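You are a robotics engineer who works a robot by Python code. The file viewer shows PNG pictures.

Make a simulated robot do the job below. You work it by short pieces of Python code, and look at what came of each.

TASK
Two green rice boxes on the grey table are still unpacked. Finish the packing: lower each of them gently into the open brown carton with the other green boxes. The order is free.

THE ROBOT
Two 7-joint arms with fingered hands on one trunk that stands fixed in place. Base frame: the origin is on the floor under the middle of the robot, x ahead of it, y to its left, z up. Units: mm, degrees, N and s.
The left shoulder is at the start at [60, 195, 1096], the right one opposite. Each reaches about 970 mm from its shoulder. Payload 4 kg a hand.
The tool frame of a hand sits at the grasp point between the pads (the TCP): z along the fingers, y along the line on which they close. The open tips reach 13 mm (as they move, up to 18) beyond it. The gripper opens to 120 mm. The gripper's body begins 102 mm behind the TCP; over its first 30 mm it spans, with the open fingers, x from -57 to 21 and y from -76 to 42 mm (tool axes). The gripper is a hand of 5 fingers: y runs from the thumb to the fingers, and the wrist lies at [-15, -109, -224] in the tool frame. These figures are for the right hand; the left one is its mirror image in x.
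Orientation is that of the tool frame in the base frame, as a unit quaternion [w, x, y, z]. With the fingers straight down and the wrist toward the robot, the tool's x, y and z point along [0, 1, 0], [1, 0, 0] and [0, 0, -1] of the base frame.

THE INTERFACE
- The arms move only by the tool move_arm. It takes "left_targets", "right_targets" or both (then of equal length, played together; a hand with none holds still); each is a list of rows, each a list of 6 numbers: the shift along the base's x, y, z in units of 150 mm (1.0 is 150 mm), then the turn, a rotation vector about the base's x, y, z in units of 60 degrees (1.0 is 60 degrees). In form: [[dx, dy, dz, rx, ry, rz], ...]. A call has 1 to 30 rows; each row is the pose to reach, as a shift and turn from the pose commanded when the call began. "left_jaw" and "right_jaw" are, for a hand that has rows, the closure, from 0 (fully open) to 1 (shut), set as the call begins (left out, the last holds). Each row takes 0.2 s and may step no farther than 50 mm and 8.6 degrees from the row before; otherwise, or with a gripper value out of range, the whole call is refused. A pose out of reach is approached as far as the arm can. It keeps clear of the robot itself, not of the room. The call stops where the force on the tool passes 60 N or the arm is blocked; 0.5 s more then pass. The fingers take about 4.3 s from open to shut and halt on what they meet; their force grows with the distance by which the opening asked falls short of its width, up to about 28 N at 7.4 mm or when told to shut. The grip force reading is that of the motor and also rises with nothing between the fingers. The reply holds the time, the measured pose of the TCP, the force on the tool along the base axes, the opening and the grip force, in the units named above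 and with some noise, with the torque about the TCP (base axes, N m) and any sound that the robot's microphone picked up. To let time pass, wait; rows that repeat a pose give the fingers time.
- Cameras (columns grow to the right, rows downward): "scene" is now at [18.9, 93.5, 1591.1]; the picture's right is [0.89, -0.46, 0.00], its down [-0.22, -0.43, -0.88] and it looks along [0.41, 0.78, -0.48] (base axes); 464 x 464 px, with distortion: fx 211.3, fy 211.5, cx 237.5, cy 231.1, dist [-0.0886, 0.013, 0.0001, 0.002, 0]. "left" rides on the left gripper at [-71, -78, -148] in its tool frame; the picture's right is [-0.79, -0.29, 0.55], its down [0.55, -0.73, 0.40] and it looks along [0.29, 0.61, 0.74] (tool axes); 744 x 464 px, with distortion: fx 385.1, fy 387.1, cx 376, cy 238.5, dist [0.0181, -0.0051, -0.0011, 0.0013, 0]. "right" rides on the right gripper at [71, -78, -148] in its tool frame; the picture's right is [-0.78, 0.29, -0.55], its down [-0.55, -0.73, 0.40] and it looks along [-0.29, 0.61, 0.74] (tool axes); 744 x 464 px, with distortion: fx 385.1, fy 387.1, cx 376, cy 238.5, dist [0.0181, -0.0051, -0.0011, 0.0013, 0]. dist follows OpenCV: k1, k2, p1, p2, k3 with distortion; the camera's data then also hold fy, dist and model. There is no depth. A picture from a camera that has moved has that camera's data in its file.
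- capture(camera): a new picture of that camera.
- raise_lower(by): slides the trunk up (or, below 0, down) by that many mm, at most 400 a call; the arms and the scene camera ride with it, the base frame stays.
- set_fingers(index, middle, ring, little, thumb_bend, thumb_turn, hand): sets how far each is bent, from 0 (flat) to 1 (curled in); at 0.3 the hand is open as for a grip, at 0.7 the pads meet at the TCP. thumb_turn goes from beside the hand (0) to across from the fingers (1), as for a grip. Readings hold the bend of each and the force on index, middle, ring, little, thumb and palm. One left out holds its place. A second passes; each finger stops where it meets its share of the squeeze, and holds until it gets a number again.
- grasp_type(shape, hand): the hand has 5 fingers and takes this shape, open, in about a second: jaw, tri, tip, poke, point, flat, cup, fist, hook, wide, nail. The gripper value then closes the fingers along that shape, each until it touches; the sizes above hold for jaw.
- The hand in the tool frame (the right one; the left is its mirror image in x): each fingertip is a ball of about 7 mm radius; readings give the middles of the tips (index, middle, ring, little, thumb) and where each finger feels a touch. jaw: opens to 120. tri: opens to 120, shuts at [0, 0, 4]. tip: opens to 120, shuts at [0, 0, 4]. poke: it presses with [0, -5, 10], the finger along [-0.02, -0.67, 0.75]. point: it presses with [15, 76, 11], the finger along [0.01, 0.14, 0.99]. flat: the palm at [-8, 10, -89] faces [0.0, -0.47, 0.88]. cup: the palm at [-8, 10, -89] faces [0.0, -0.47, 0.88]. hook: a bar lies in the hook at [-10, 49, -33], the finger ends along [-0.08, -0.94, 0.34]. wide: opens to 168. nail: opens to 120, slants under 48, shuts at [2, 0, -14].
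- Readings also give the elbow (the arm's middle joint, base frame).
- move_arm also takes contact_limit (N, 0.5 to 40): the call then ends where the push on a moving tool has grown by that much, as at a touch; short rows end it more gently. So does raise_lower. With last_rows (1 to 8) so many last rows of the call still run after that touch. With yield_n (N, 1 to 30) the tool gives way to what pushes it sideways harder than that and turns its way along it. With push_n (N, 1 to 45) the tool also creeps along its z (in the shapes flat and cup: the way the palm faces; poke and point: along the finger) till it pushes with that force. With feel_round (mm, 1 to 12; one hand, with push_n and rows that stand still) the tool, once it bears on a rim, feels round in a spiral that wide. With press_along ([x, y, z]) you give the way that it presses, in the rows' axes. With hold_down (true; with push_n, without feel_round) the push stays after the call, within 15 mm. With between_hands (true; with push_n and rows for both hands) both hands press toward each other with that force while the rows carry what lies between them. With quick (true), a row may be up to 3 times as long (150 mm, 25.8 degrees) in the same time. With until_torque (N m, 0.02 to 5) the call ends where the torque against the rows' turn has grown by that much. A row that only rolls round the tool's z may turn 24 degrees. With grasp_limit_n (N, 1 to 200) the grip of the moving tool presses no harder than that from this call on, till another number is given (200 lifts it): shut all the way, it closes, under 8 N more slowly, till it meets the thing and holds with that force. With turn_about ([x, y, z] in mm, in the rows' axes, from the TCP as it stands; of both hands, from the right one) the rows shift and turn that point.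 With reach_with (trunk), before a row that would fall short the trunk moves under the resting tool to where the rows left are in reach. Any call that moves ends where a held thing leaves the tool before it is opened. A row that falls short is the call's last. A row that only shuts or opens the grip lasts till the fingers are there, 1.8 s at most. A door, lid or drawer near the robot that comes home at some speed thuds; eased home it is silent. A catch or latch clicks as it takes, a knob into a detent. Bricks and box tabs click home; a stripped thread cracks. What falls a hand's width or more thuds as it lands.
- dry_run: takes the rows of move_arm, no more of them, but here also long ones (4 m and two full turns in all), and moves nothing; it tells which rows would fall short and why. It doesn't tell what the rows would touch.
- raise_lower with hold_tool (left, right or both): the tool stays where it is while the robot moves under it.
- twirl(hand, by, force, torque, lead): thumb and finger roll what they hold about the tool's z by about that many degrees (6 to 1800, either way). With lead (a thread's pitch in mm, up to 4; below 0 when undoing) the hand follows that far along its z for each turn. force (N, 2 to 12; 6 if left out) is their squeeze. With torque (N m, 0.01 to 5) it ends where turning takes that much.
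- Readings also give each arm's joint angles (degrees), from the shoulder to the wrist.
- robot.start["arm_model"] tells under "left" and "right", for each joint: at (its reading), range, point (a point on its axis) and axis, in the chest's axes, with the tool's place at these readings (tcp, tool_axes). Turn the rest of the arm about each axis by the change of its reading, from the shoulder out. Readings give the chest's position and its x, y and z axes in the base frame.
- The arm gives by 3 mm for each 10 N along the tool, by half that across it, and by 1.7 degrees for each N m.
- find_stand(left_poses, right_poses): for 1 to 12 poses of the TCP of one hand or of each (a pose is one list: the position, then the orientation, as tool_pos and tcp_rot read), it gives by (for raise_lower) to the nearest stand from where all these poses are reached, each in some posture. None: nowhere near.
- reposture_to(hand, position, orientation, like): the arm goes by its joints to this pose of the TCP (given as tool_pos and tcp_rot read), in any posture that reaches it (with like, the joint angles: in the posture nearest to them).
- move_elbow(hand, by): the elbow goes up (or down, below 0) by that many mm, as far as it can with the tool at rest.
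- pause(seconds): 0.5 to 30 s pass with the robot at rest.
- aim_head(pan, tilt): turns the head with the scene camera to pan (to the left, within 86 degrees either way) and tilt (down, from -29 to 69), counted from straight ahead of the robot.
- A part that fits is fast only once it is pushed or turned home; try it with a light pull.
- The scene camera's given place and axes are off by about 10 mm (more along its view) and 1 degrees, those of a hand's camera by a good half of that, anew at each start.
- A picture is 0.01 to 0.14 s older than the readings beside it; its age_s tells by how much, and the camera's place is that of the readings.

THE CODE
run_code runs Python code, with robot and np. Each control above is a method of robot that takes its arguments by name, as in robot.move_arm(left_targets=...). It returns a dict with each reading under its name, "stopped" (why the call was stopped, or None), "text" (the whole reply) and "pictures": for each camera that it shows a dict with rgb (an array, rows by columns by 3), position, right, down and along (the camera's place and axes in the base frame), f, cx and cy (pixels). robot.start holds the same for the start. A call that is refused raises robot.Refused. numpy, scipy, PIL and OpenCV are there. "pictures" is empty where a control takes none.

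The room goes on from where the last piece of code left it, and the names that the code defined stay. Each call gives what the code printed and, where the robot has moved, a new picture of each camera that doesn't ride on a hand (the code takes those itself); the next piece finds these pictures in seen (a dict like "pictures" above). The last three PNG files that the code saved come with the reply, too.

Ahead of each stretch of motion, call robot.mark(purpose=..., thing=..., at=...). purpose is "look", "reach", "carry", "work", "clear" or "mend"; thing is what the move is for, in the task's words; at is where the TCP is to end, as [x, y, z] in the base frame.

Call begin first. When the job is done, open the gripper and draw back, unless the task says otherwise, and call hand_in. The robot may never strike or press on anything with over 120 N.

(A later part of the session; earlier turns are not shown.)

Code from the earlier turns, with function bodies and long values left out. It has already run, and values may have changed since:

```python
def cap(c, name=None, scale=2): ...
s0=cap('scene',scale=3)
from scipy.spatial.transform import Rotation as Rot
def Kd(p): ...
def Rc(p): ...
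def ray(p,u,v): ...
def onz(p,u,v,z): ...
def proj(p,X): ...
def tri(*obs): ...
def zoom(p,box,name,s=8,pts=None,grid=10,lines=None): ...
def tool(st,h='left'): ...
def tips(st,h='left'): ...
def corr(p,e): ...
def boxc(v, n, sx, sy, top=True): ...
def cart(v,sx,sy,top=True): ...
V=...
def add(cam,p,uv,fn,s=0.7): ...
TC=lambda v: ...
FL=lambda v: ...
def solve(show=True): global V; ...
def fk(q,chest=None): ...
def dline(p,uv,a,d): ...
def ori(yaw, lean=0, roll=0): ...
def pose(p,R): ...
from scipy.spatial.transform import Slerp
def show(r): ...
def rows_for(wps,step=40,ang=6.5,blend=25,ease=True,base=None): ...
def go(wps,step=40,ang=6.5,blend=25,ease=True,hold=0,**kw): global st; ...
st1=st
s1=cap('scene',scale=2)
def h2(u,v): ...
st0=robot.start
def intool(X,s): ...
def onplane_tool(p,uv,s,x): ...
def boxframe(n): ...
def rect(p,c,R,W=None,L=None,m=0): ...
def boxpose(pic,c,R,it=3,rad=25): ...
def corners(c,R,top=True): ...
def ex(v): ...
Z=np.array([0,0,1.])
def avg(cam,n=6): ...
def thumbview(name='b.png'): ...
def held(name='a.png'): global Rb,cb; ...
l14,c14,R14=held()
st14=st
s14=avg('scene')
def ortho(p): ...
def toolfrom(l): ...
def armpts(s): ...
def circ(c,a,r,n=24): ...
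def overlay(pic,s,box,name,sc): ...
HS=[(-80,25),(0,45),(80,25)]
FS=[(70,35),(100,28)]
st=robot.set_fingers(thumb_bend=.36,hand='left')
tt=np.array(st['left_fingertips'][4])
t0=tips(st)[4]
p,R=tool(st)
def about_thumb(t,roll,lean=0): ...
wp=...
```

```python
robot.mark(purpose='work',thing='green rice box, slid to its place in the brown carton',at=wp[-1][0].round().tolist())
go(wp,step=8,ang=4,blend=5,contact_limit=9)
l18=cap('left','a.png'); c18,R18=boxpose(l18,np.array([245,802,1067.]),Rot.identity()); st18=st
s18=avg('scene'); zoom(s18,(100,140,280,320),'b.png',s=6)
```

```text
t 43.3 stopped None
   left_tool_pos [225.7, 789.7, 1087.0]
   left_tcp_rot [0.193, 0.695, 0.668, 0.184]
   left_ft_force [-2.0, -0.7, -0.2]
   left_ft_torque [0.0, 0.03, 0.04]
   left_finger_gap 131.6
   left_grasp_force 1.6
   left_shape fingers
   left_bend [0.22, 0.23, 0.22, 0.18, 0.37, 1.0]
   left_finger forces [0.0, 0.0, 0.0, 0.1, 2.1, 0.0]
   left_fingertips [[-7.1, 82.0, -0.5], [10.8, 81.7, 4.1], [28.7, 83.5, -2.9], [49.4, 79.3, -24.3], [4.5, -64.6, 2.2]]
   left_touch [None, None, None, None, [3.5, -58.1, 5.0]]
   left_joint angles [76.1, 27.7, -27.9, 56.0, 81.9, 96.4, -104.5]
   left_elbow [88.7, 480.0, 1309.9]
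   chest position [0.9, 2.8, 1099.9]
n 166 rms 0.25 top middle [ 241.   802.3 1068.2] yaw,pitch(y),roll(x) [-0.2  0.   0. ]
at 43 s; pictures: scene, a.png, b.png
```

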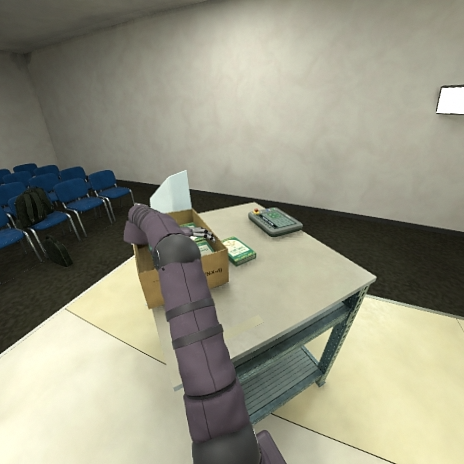

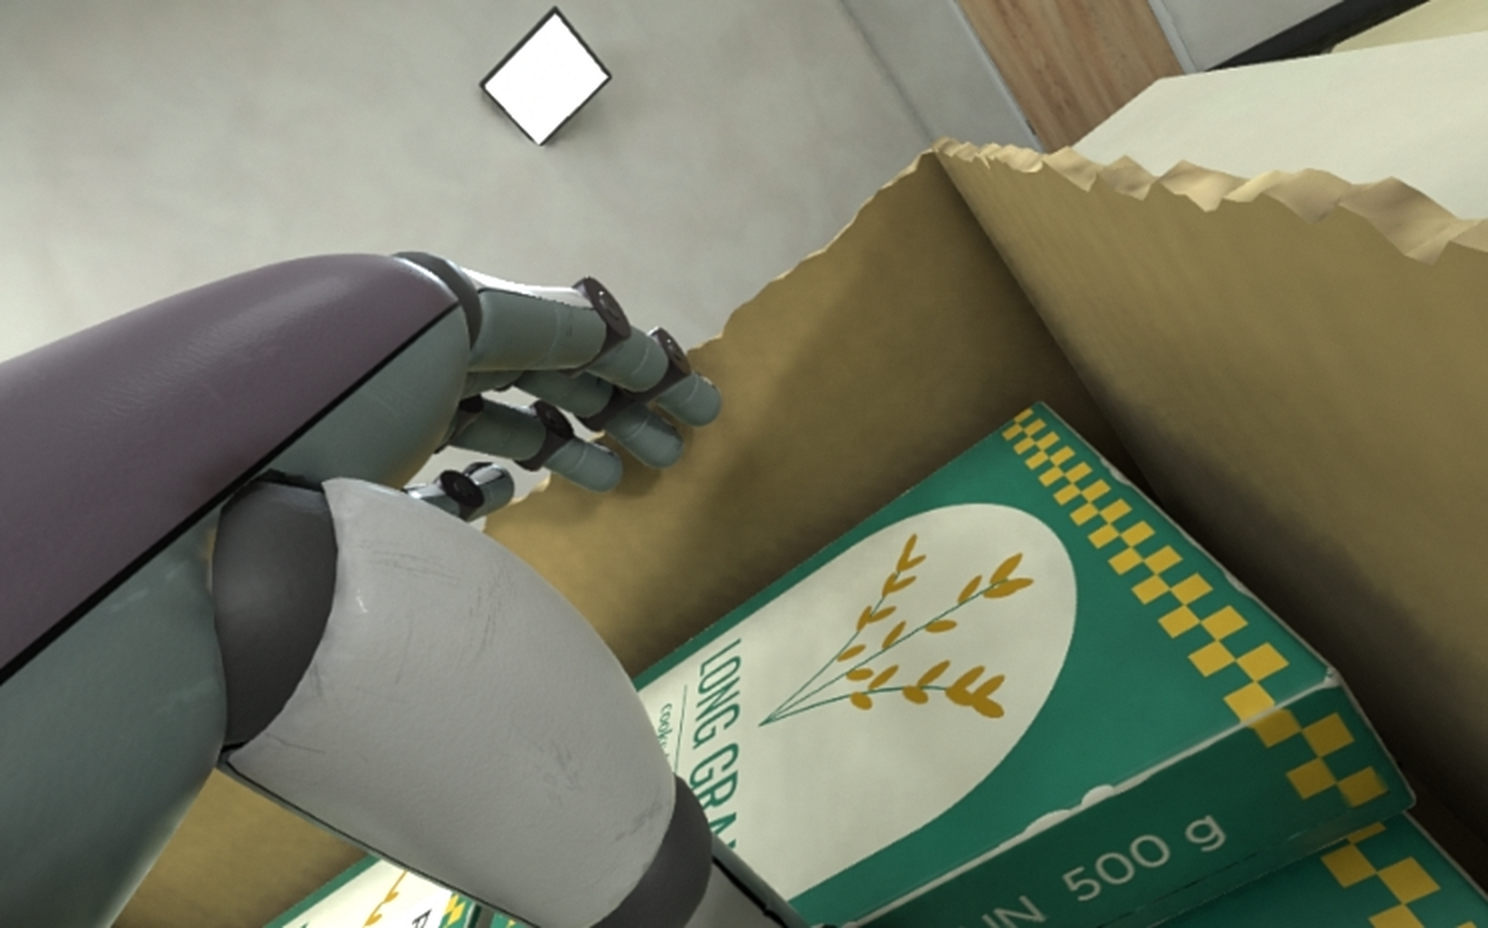

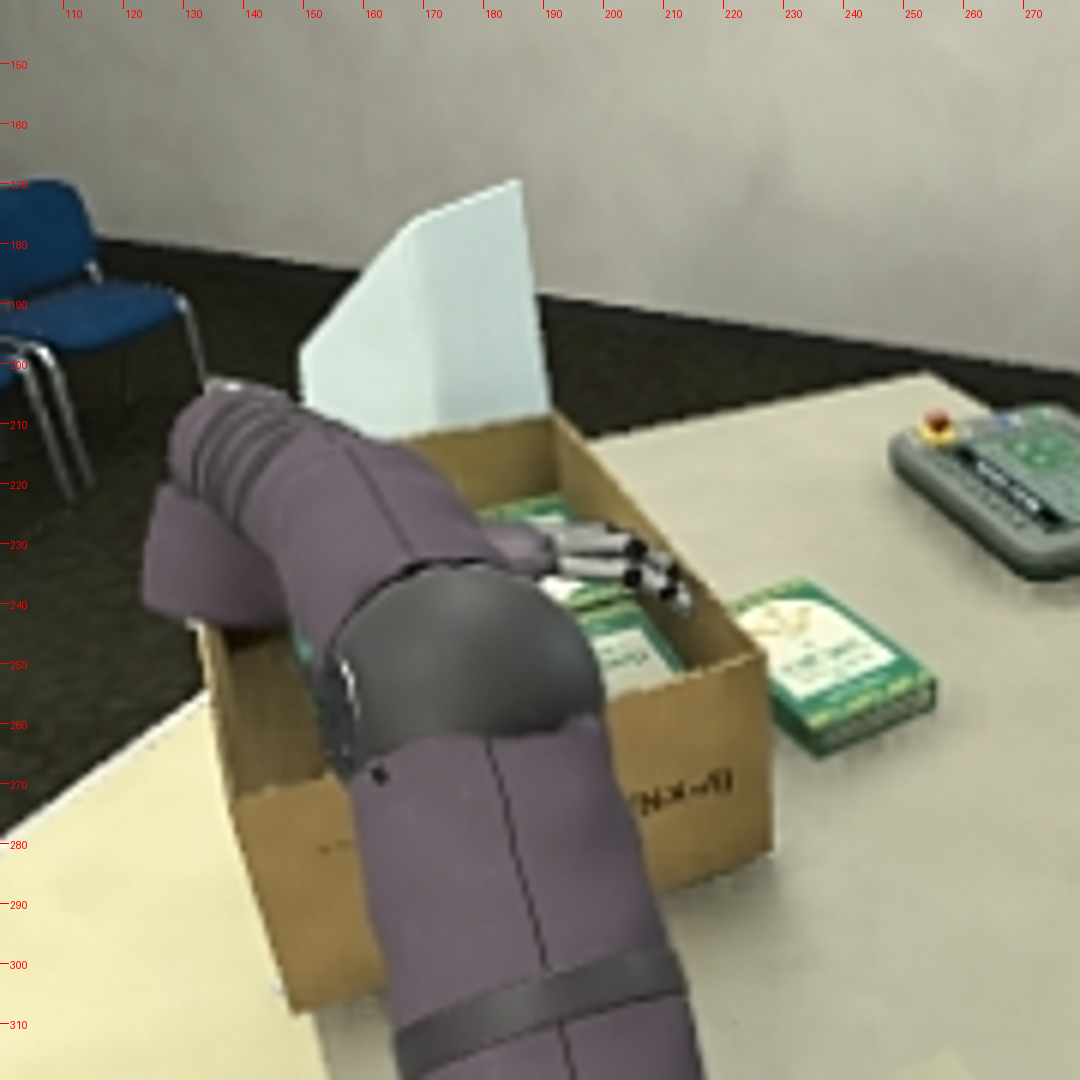

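```python
L=corr(l18,V['left'])
print('inner corner',tri((L,*h2(935,151)),(corr(l14,V['left']),*h2(990,186))), onz(L,*h2(935,151),1135))
def hand_spheres(s=None):
    s=s or st; T=np.array(s['left_fingertips']); Sp=[]
    Wr=np.array([15,-109,-224.]); d=np.array([0,.602,.7985])
    for t,r in ((0,45),(20,42),(40,39),(55,37),(70,35),(85,33),(100,30)): Sp.append((Wr+d*t,r,'wrist'))
    Sp.append((np.array([-76,-89,-161.]),20,'cam'))
    for f in np.linspace(0,1,6):
        Sp.append((T[4]*(1-f)+f*np.array([-7,-45,-60]),7+5*f,'thumb')); Sp.append((np.array([-7,-45,-60])*(1-f)+f*np.array([-10,-25,-110]),13+5*f,'thumb'))
        for i in range(4): Sp.append((T[i]*(1-f)+f*np.array([T[i][0],74,-52]),7+3*f,'finger'))
    return Sp
WALLS=[([312,689,970],[320,1122,1138]),([-4,689,970],[320,698,1138]),([-4,689,970],[6,1122,1138])]
def clear(p,R):
    best=(1e9,)
    for c,r,n in hand_spheres():
        X=p+R.apply(c)
        for j,(a,b) in enumerate(WALLS):
            d=np.linalg.norm(X-np.clip(X,a,b))-r
            if d<best[0]: best=(round(float(d),1),n,j)
    return best
def check(wps,**kw):
    p,R=tool(st); rows=rows_for(wps,**kw)
    for r in rows:
        q=p+150*np.array(r[:3]); Q=Rot.from_rotvec(np.array(r[3:])*60,degrees=True)*R
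        print(q,clear(q,Q),np.linalg.norm(q+Q.apply([15,-109,-224])-np.array(st['chest position'])-[59.6,194,-3.6]).round())
    print(robot.dry_run(left_targets=rows)['text'])
def gripB(cB,yaw,lean,roll,z):
    u=np.array([np.cos(np.radians(yaw)),np.sin(np.radians(yaw)),0]); w=np.array([-u[1],u[0],0])
    return np.array([cB[0],cB[1],z])-17*u-4*w, ori(yaw,lean,roll),u,w
for lean in (6,8,10,12):
    for roll in (0,-5):
        pG,RG,u,w=gripB([439,865],6.5,lean,roll,985 if roll==0 else 989)
        print(lean,roll,clear(pG,RG),np.linalg.norm(pG+RG.apply([15,-109,-224])-[60,195,1096]).round(),robot.find_stand(left_poses=[pose(pG,RG)])['text'])
pG,RG,u,w=gripB([439,865],6.5,11,-5,989)
p,R=tool(st)
wp=[(p+[-4,-4,55],ori(-2,0,28)),(np.array([270,780,1180.]),ori(0,4,14)),(np.array([410,790,1172.]),ori(5,9,0)),(pG-30*w+75*Z,RG)]
check(wp+[(pG,RG)],step=30,blend=35)
```

```text
inner corner (array([ 316.1,  691.3, 1137.3]), [1.6, 1.6]) [ 330.5  690.4 1135. ]
6 0 (2.1, 'wrist', 0) 701.0 by: None
6 -5 (19.5, 'cam', 0) 713.0 by: None
8 0 (2.4, 'wrist', 0) 694.0 by: None
8 -5 (19.1, 'cam', 0) 706.0 by: None
10 0 (2.6, 'wrist', 0) 688.0 by: None
10 -5 (18.9, 'cam', 0) 699.0 by: None
12 0 (2.7, 'wrist', 0) 681.0 by: 0.0
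12 -5 (18.9, 'cam', 0) 693.0 by: None
[ 225.  789. 1097.] (7.1, 'finger', 0) 632.0
[ 224.   787.5 1116.7] (13.8, 'finger', 0) 636.0
[ 228.3  785.4 1141.5] (30.3, 'finger', 0) 640.0
[ 244.5  783.1 1159.6] (41.0, 'finger', 0) 641.0
[ 265.5  781.2 1173.3] (53.0, 'finger', 0) 644.0
[ 290.9  781.6 1178.2] (67.6, 'finger', 0) 648.0
[ 319.2  783.5 1177.2] (55.7, 'thumb', 0) 653.0
[ 347.7  785.6 1175.6] (33.6, 'thumb', 0) 660.0
[ 376.1  787.6 1173.8] (23.4, 'thumb', 0) 669.0
[ 400.8  790.9 1168.2] (25.1, 'thumb', 0) 678.0
[ 412.6  798.1 1149.5] (23.0, 'thumb', 0) 682.0
[ 417.2  807.6 1123.5] (25.4, 'thumb', 0) 682.0
[ 421.1  817.3 1096.8] (29.4, 'thumb', 0) 684.0
[ 424.3  827.2 1070.2] (32.7, 'thumb', 0) 686.0
[ 424.9  837.4 1043.5] (33.3, 'thumb', 0) 688.0
[ 423.8  848.  1016.9] (29.9, 'cam', 0) 690.0
[423.  855.4 998.3] (20.8, 'cam', 0) 693.0
[422.6 859.1 989. ] (18.9, 'cam', 0) 694.0
every row is in reach
left fingertips at the last pose, as now bent (base frame): [[505.0, 862.0, 980.0], [503.0, 881.0, 979.0], [503.0, 897.0, 988.0], [499.0, 912.0, 1014.0], [359.0, 857.0, 992.0]]
at 43 s; pictures: scene
```

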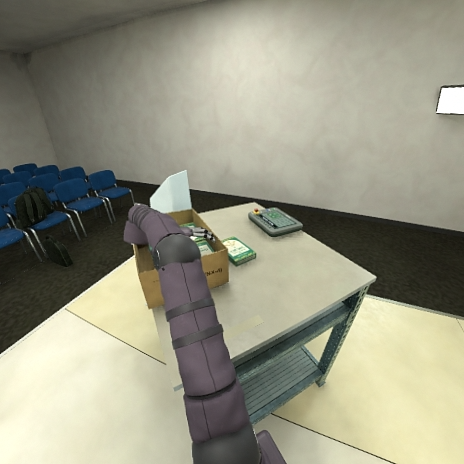

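```python
robot.mark(purpose='clear',thing='green rice box in the brown carton',at=st['left_tool_pos'])
st=robot.set_fingers(index=.203,middle=.225,ring=.215,thumb_bend=.32,thumb_turn=1,hand='left'); show(st)
robot.mark(purpose='reach',thing='green rice box beside the carton',at=pG.round().tolist())
go(wp,step=30,blend=35)
l19=cap('left','a.png'); st19=st
s19=avg('scene'); zoom(s19,(120,140,300,320),'b.png',s=6)
c19,R19=boxpose(l19,np.array([439,865,1001.]),Rot.from_euler('z',186.5,degrees=True))
```

```text
t 45.7 stopped None
   left_tool_pos [227.8, 791.7, 1085.3]
   left_tcp_rot [0.193, 0.695, 0.668, 0.184]
   left_ft_force [-0.4, -0.7, -0.2]
   left_mean force [-0.64, -0.28, 0.12]
   left_ft_torque [0.01, 0.02, -0.03]
   left_finger_gap 138.5
   left_grasp_force 0.0
   left_shape fingers
   left_bend [0.2, 0.22, 0.21, 0.18, 0.28, 0.98]
   left_finger forces [0.0, 0.0, 0.0, 0.0, 0.2, 0.1]
   left_fingertips [[-8.1, 86.0, -1.1], [11.4, 84.1, 4.3], [29.4, 84.4, -3.9], [48.6, 78.6, -24.8], [-1.0, -67.8, 0.7]]
   left_joint angles [76.0, 27.8, -27.8, 55.8, 81.9, 96.2, -104.4]
   left_elbow [91.0, 475.4, 1306.7]
   chest position [1.0, 2.8, 1100.0]
t 49.7 stopped None
   left_tool_pos [427.0, 831.0, 1065.4]
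   left_tcp_rot [-0.099, 0.667, 0.738, 0.03]
   left_ft_force [0.3, 0.4, 0.1]
   left_ft_torque [0.0, -0.03, 0.03]
   left_finger_gap 136.2
   left_grasp_force 0.0
   left_shape fingers
   left_bend [0.2, 0.22, 0.21, 0.18, 0.34, 0.98]
   left_finger forces [0.0, 0.0, 0.0, 0.0, 0.1, 0.0]
   left_fingertips [[-8.1, 86.0, -1.1], [11.4, 84.1, 4.3], [29.4, 84.4, -3.9], [48.6, 78.6, -24.8], [-0.2, -65.0, 1.6]]
   left_joint angles [41.6, 39.9, -36.6, 34.0, 38.4, 67.9, -66.1]
   left_elbow [229.9, 450.3, 1267.2]
   chest position [1.8, 1.5, 1100.4]
n 289 rms 0.23 top middle [ 437.4  867.1 1001.9] yaw,pitch(y),roll(x) [-173.1   -0.1    0. ]
at 50 s; pictures: scene, a.png, b.png
```

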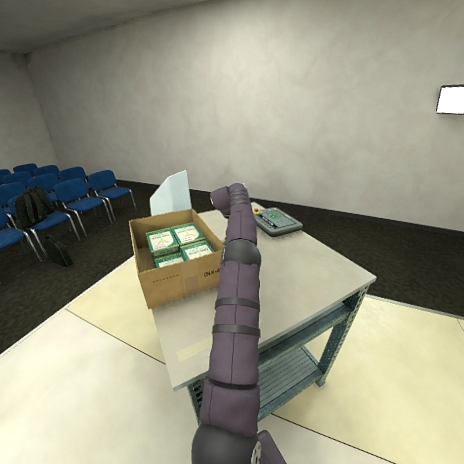

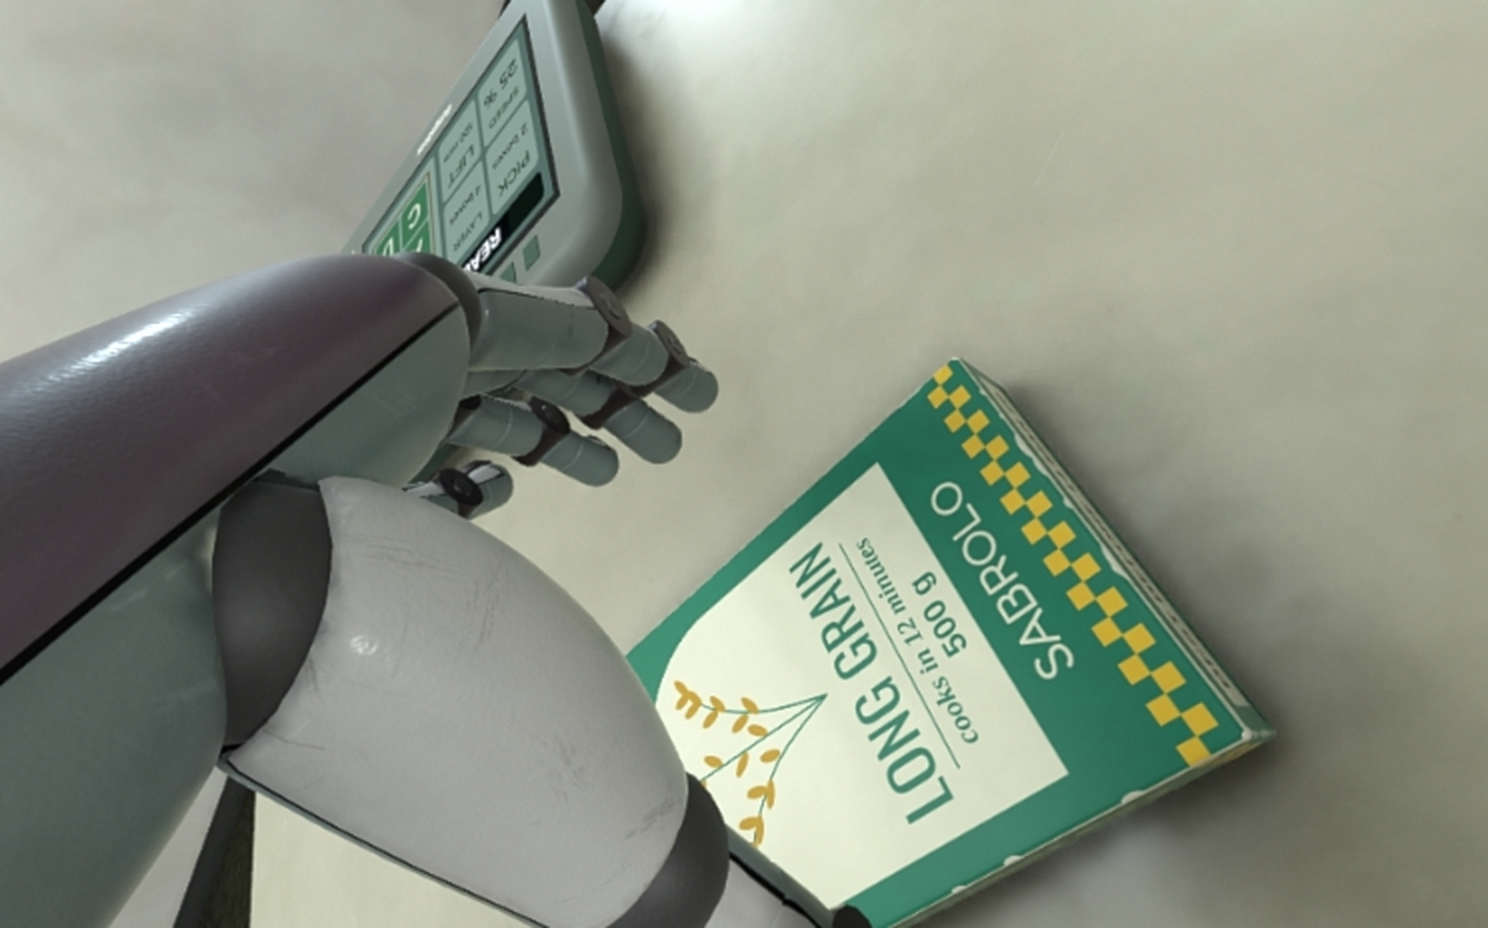

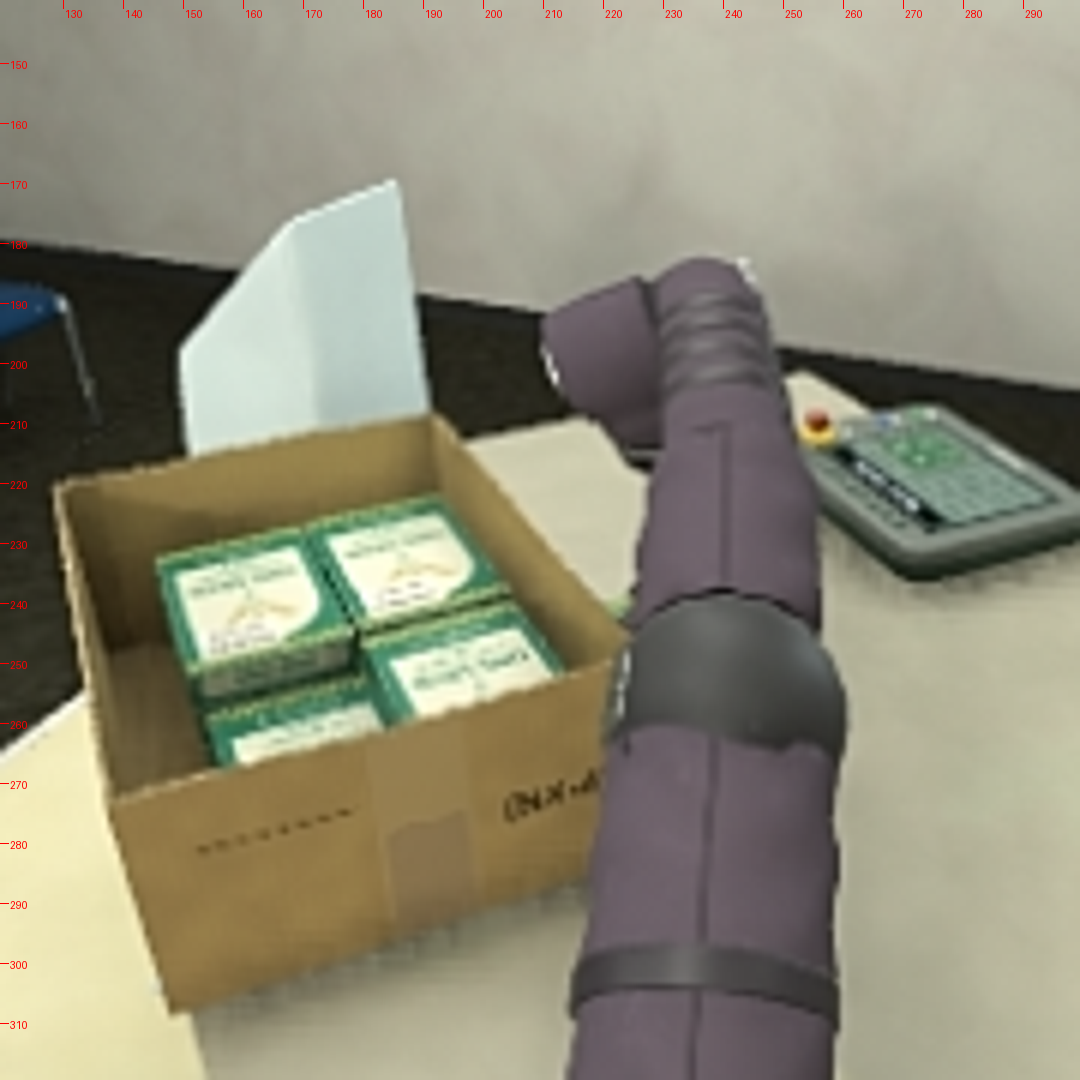

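```python
pG,RG,u,w=gripB([437.4,867],6.9,11,-4.7,989.3)
print(clear(pG,RG))
robot.mark(purpose='reach',thing='green rice box beside the carton',at=pG.round().tolist())
go([(pG+4*u-8*w+26*Z,RG),(pG,RG)],step=16,blend=12)
l20=cap('left','a.png'); c20,R20=boxpose(l20,c19,R19); print(intool(c20,st), tips(st))
```

```text
(17.3, 'cam', 0)
t 52.0 stopped None
   left_tool_pos [418.7, 858.2, 987.2]
   left_tcp_rot [-0.094, 0.662, 0.743, 0.034]
   left_ft_force [2.3, 1.2, -0.1]
   left_ft_torque [0.0, -0.02, -0.03]
   left_finger_gap 137.4
   left_grasp_force 1.0
   left_shape fingers
   left_bend [0.19, 0.22, 0.21, 0.17, 0.35, 0.98]
   left_finger forces [0.5, 1.1, 0.2, 0.1, 0.0, 0.0]
   left_fingertips [[-8.4, 86.9, -3.9], [11.4, 85.6, 3.4], [29.6, 85.2, -3.0], [49.1, 79.8, -25.0], [-0.2, -65.0, 1.6]]
   left_touch [[-8.8, 77.0, -22.1], [11.0, 78.6, 4.1], None, None, None]
   left_joint angles [47.7, 46.1, -32.5, 32.7, 41.2, 62.7, -70.2]
   left_elbow [233.6, 473.3, 1229.8]
   chest position [1.8, 1.6, 1100.4]
n 208 rms 0.4 top middle [ 438.2  867.6 1001.3] yaw,pitch(y),roll(x) [-173.    -0.    -0.1]
[  9.7  19.4 -14. ] [[ 506.   859.9  983. ]
 [ 501.9  880.3  979.6]
 [ 500.2  896.9  989.3]
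 [ 494.8  911.5 1014.9]
 [ 354.2  850.4  990.4]]
at 52 s; pictures: scene, a.png
```

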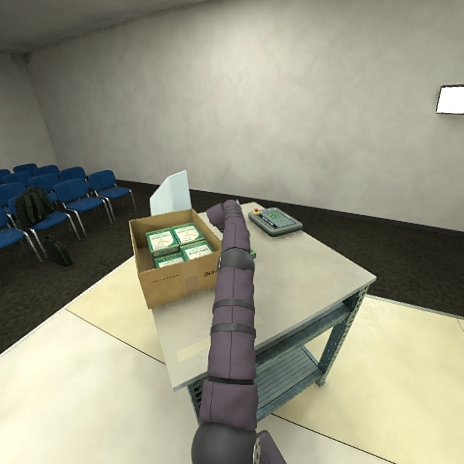

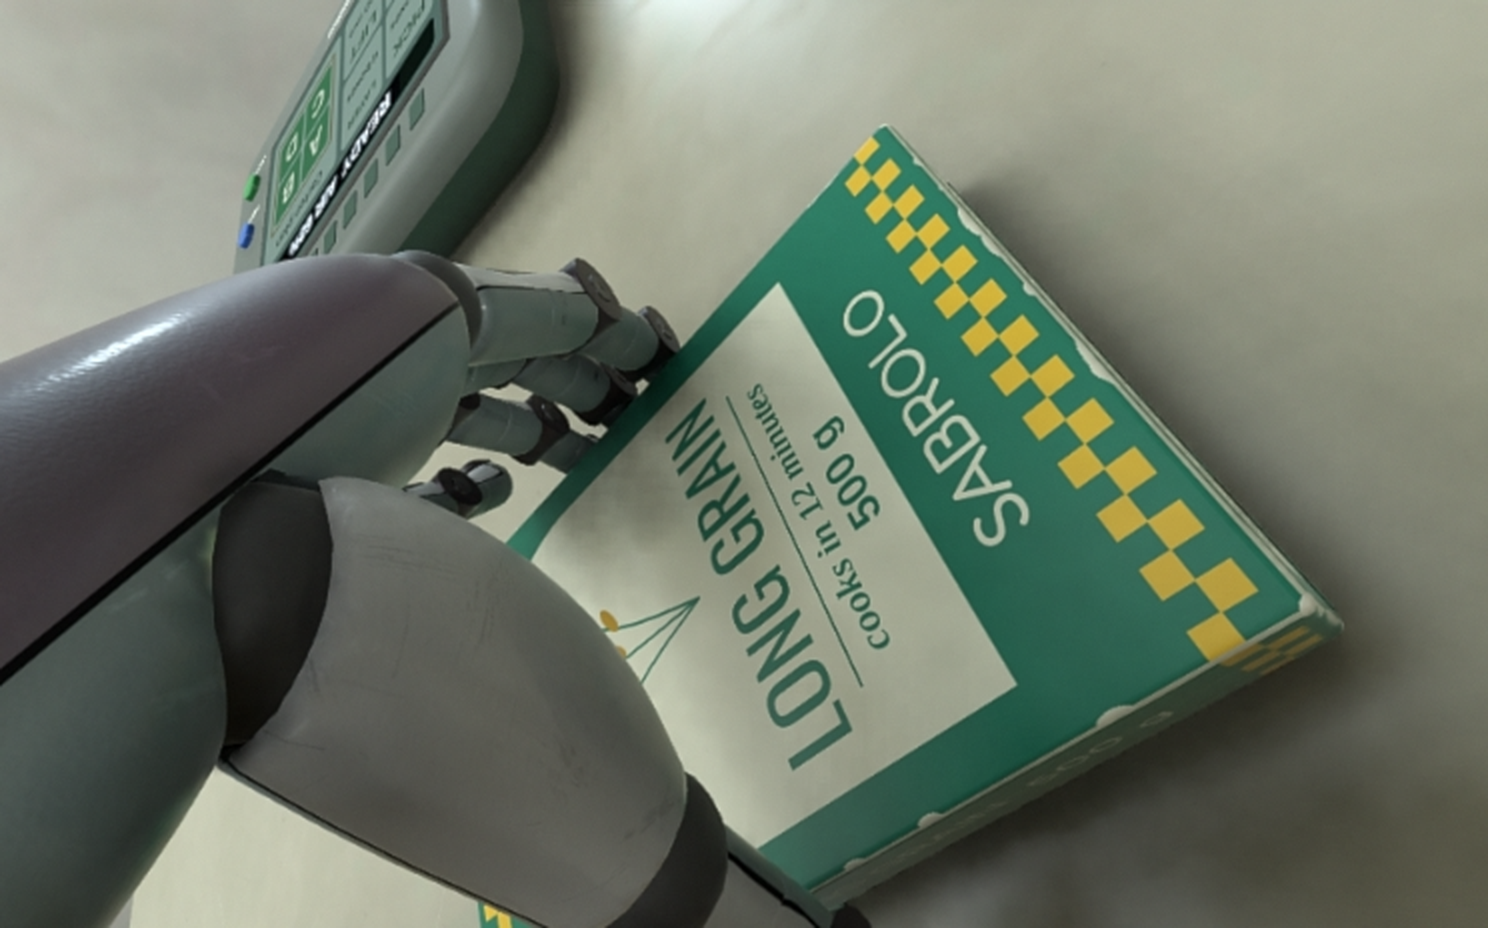

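```python
st=robot.set_fingers(thumb_bend=1,hand='left'); show(st)
l21=cap('left','a.png'); c21,R21=boxpose(l21,c20,R20); print(intool(c21,st), tips(st))
p,R=tool(st); print([None if t is None else p+R.apply(t) for t in st['left_touch']])
```

```text
t 53.3 stopped None
   left_tool_pos [419.2, 857.5, 988.4]
   left_tcp_rot [-0.096, 0.663, 0.741, 0.034]
   left_ft_force [0.3, 1.8, 1.9]
   left_mean force [0.0, 0.68, 1.31]
   left_ft_torque [-0.05, 0.0, -0.17]
   left_finger_gap 118.7
   left_grasp_force 21.3
   left_shape fingers
   left_bend [0.18, 0.21, 0.2, 0.17, 0.41, 1.0]
   left_finger forces [8.2, 6.8, 6.4, 0.0, 21.1, 0.0]
   left_fingertips [[-7.5, 89.8, -4.4], [12.1, 87.0, 2.3], [30.3, 85.6, -3.2], [49.1, 79.8, -25.0], [0.4, -42.9, 7.6]]
   left_touch [[-9.4, 80.9, -20.9], [11.5, 82.7, 4.7], [29.8, 81.2, -6.8], None, [1.0, -38.4, 1.5]]
   left_joint angles [47.9, 46.3, -32.4, 32.2, 41.1, 63.1, -70.2]
   left_elbow [233.1, 475.5, 1228.8]
   chest position [1.7, 1.6, 1100.4]
n 203 rms 0.33 top middle [ 440.4  867.6 1001.3] yaw,pitch(y),roll(x) [-171.6   -0.2   -0.1]
[ 10.1  21.2 -12.9] [[ 509.3  860.   984.4]
 [ 503.9  880.   981.7]
 [ 501.2  896.6  990.6]
 [ 495.7  910.4 1015.9]
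 [ 375.9  854.2  984.3]]
[array([ 502.3,  854.1, 1000.9]), array([499.5, 879.3, 979.6]), array([497.2, 895. , 994.4]), None, array([380.9, 854.2, 990.1])]
at 53 s; pictures: scene, a.png
```

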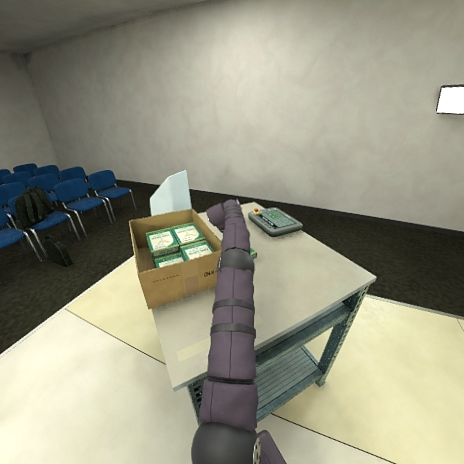

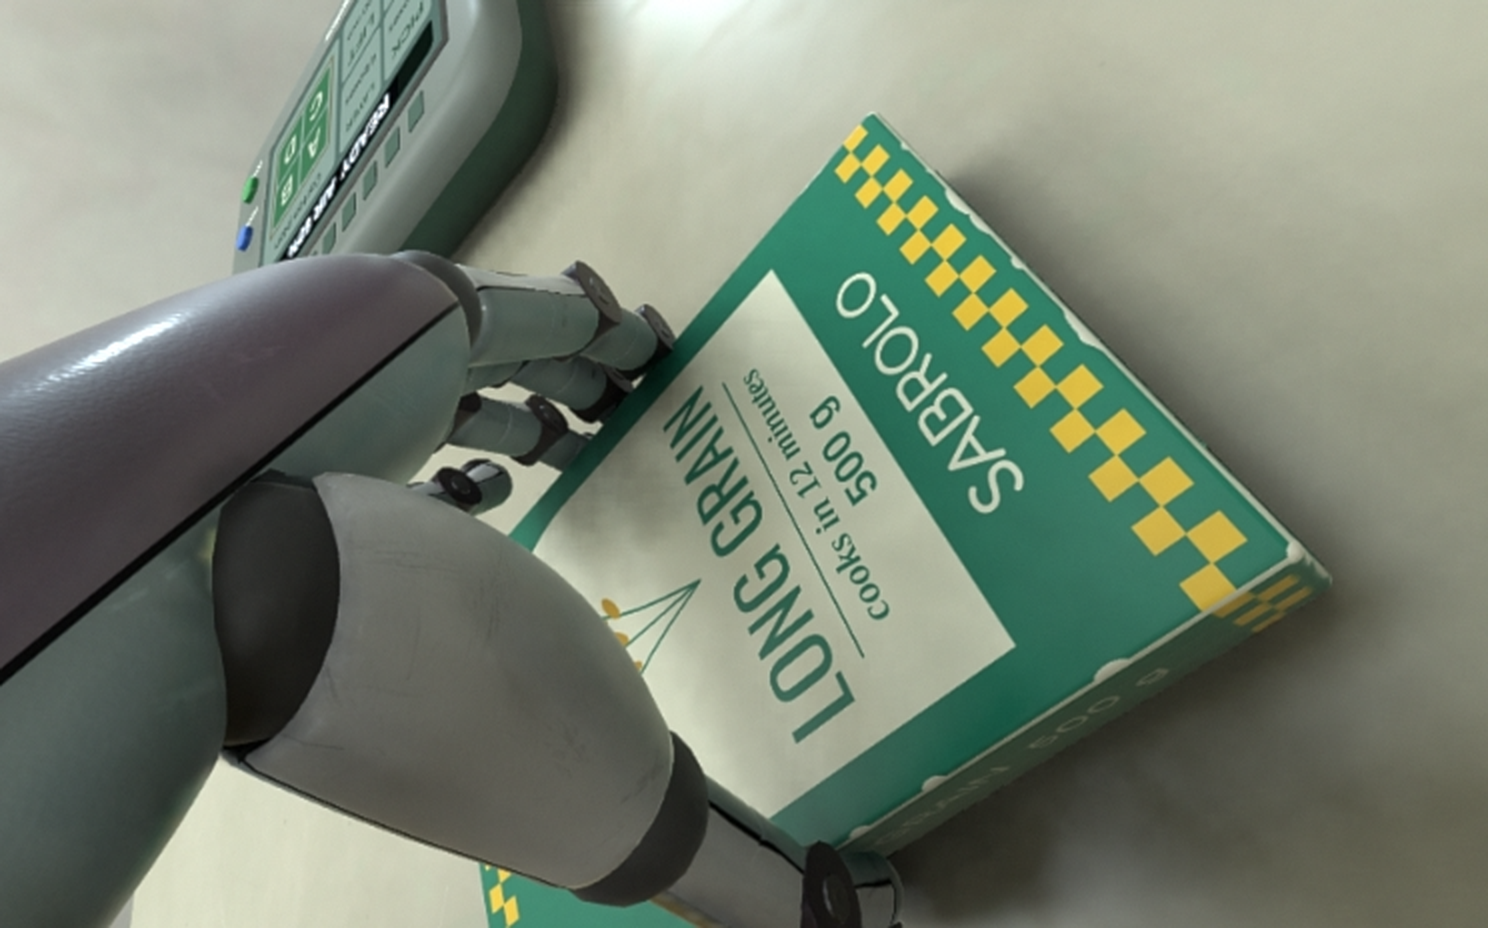

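```python
cb=intool(c21,st); Rb=tool(st)[1].inv()*R21
robot.mark(purpose='carry',thing='green rice box into the brown carton',at=[80,795,1055])
p,R=tool(st)
go([(p+[1,-7,18],R)],step=7)
l22,c22,R22=held()
```

```text
t 54.9 stopped None
   left_tool_pos [419.0, 851.7, 1006.5]
   left_tcp_rot [-0.098, 0.661, 0.743, 0.032]
   left_ft_force [0.7, -0.3, -4.7]
   left_ft_torque [-0.04, 0.14, -0.02]
   left_finger_gap 119.1
   left_grasp_force 22.3
   left_shape fingers
   left_bend [0.17, 0.21, 0.21, 0.17, 0.38, 0.98]
   left_finger forces [8.5, 7.4, 5.9, 0.1, 22.3, 0.0]
   left_fingertips [[-7.5, 89.8, -4.4], [12.9, 86.7, 3.6], [30.6, 84.5, -2.8], [49.1, 79.8, -25.0], [-3.0, -43.0, 7.5]]
   left_touch [[-8.3, 81.3, -20.8], [10.7, 82.6, 4.8], [28.5, 80.8, -4.9], None, [-3.4, -38.0, -1.2]]
   left_joint angles [45.9, 43.8, -33.3, 34.4, 40.0, 63.4, -69.3]
   left_elbow [230.4, 468.9, 1246.8]
   chest position [1.9, 2.0, 1100.4]
n 210 rms 0.32 top middle [ 441.1  858.3 1019.8] yaw,pitch(y),roll(x) [-169.3    0.2   -0.3]
in tool [  6.6  21.6 -14.2]
at 55 s; pictures: scene, a.png
```

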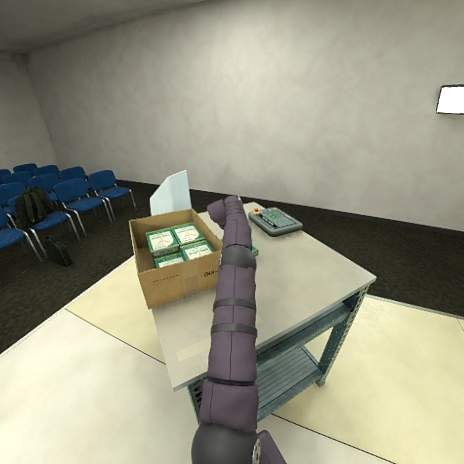

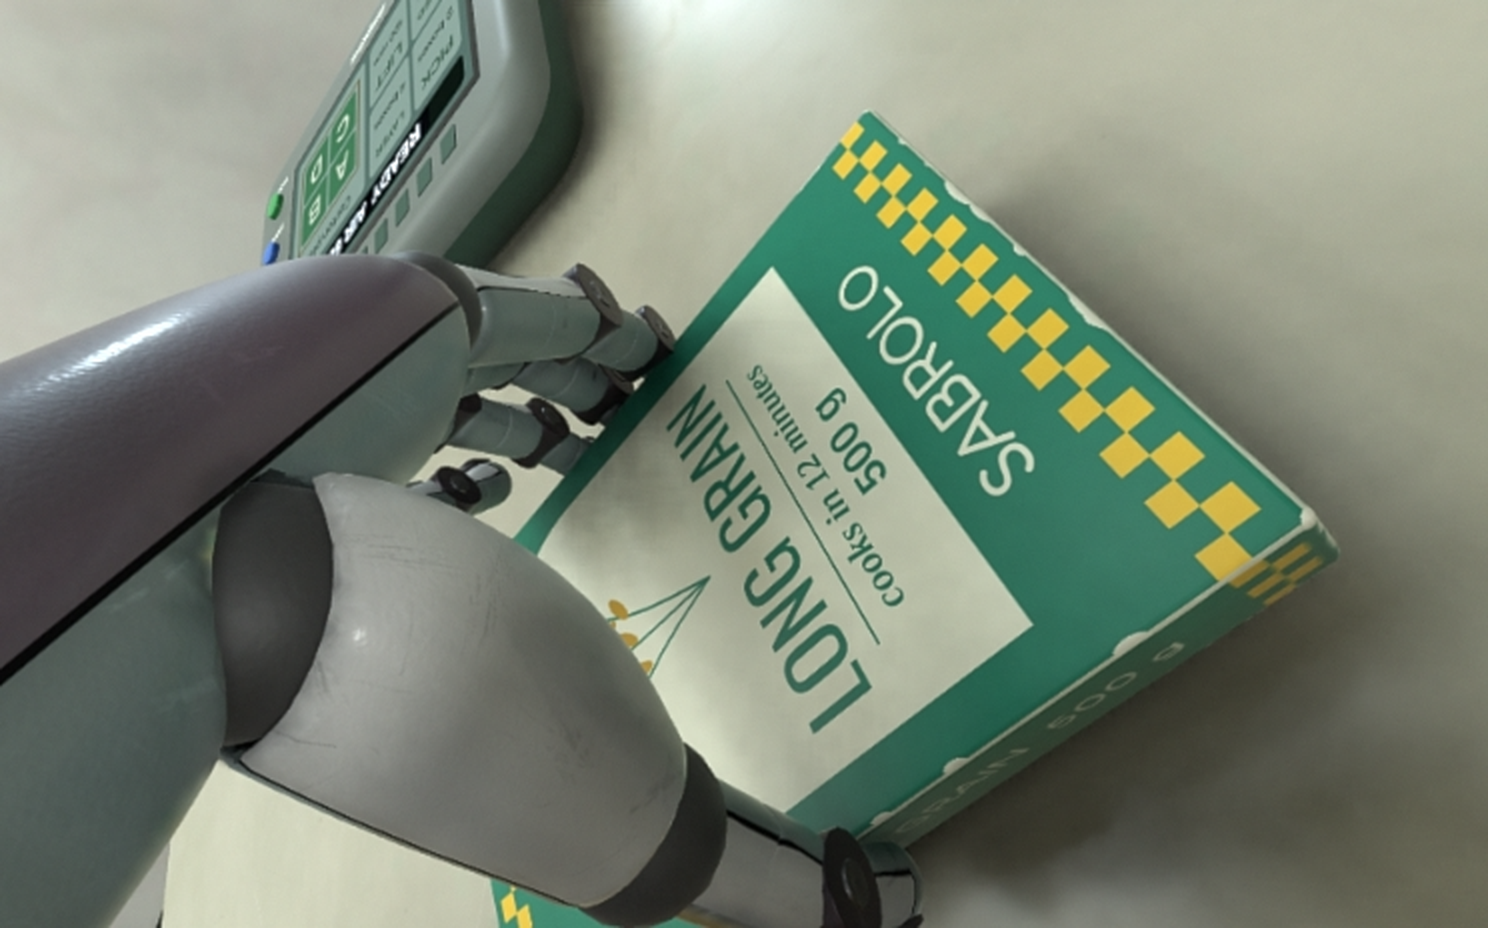

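```python
p,R=tool(st)
Rt=Rot.from_euler('z',180,degrees=True)*Rb.inv()
pT=np.array([102,802.5,1067.7])-Rt.apply(cb); print(pT, pT+Rt.apply(st['left_fingertips']), clear(pT,Rt))
mid=Slerp([0,1],Rot.concatenate([R,Rt]))
wp=[(np.array([418,790,1135.]),mid(.4)),(np.array([395,775,1188.]),mid(.6)),(np.array([pT[0]+40,pT[1],1190]),Rt),(np.array([pT[0],pT[1],1176]),Rt)]
rows=rows_for(wp,step=26,blend=35); worst=1e9
for r in rows:
    q=p+150*np.array(r[:3]); Q=Rot.from_rotvec(np.array(r[3:])*60,degrees=True)*R
    Kb=corners(q+Q.apply(cb),Q*Rb,False)
    Kb=np.vstack([Kb[i]*(1-f)+Kb[(i+1)%4]*f for i in range(4) for f in np.linspace(0,1,12)])
    dmin=min(np.linalg.norm(Kb-np.clip(Kb,a,b),axis=1).min() for a,b in WALLS); worst=min(worst,dmin,clear(q,Q)[0])
txt=robot.dry_run(left_targets=rows_for(wp+[(pT,Rt)],step=28,blend=35))['text']; print(worst,len(rows),txt)
if worst>15 and 'every row' in txt:
    robot.mark(purpose='carry',thing='green rice box into the brown carton',at=pT.round().tolist())
    go(wp,step=26,blend=35)
    l23,c23,R23=held(); st23=st
    s23=avg('scene'); zoom(s23,(90,140,270,320),'b.png',s=6)
```

```text
[  79.   800.  1054.4] [[ 168.   786.3 1049.8]
 [ 165.9  808.  1045.9]
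 [ 165.6  824.3 1055.6]
 [ 163.9  838.5 1081.1]
 [  35.4  801.2 1050.2]] (19.0, 'thumb', 2)
23.441691105526846 23 every row is in reach
left fingertips at the last pose, as now bent (base frame): [[169.0, 786.0, 1050.0], [167.0, 807.0, 1046.0], [167.0, 823.0, 1056.0], [164.0, 838.0, 1081.0], [36.0, 801.0, 1051.0]]
t 60.4 stopped None
   left_tool_pos [79.4, 798.3, 1174.6]
   left_tcp_rot [-0.094, 0.727, 0.679, 0.039]
   left_ft_force [-0.2, -0.5, -5.8]
   left_ft_torque [0.0, 0.12, -0.02]
   left_finger_gap 119.1
   left_grasp_force 22.2
   left_shape fingers
   left_bend [0.17, 0.21, 0.21, 0.16, 0.38, 0.98]
   left_finger forces [8.4, 7.4, 5.8, 0.0, 22.2, 0.0]
   left_fingertips [[-7.5, 89.8, -4.4], [12.9, 86.7, 3.6], [30.6, 84.5, -2.8], [48.6, 81.5, -26.0], [-3.0, -43.0, 7.5]]
   left_touch [[-8.5, 81.7, -20.5], [11.6, 82.4, 3.7], [29.2, 80.3, -5.5], None, [-3.4, -38.4, -1.3]]
   left_joint angles [68.1, 18.8, -41.0, 46.8, 51.6, 95.6, -102.9]
   left_elbow [91.8, 437.3, 1354.9]
   chest position [1.2, 3.4, 1098.9]
n 200 rms 0.34 top middle [ 102.4  800.8 1188.1] yaw,pitch(y),roll(x) [-179.7    0.1   -0.1]
in tool [  6.6  21.6 -14.3]
at 60 s; pictures: scene, a.png, b.png
```

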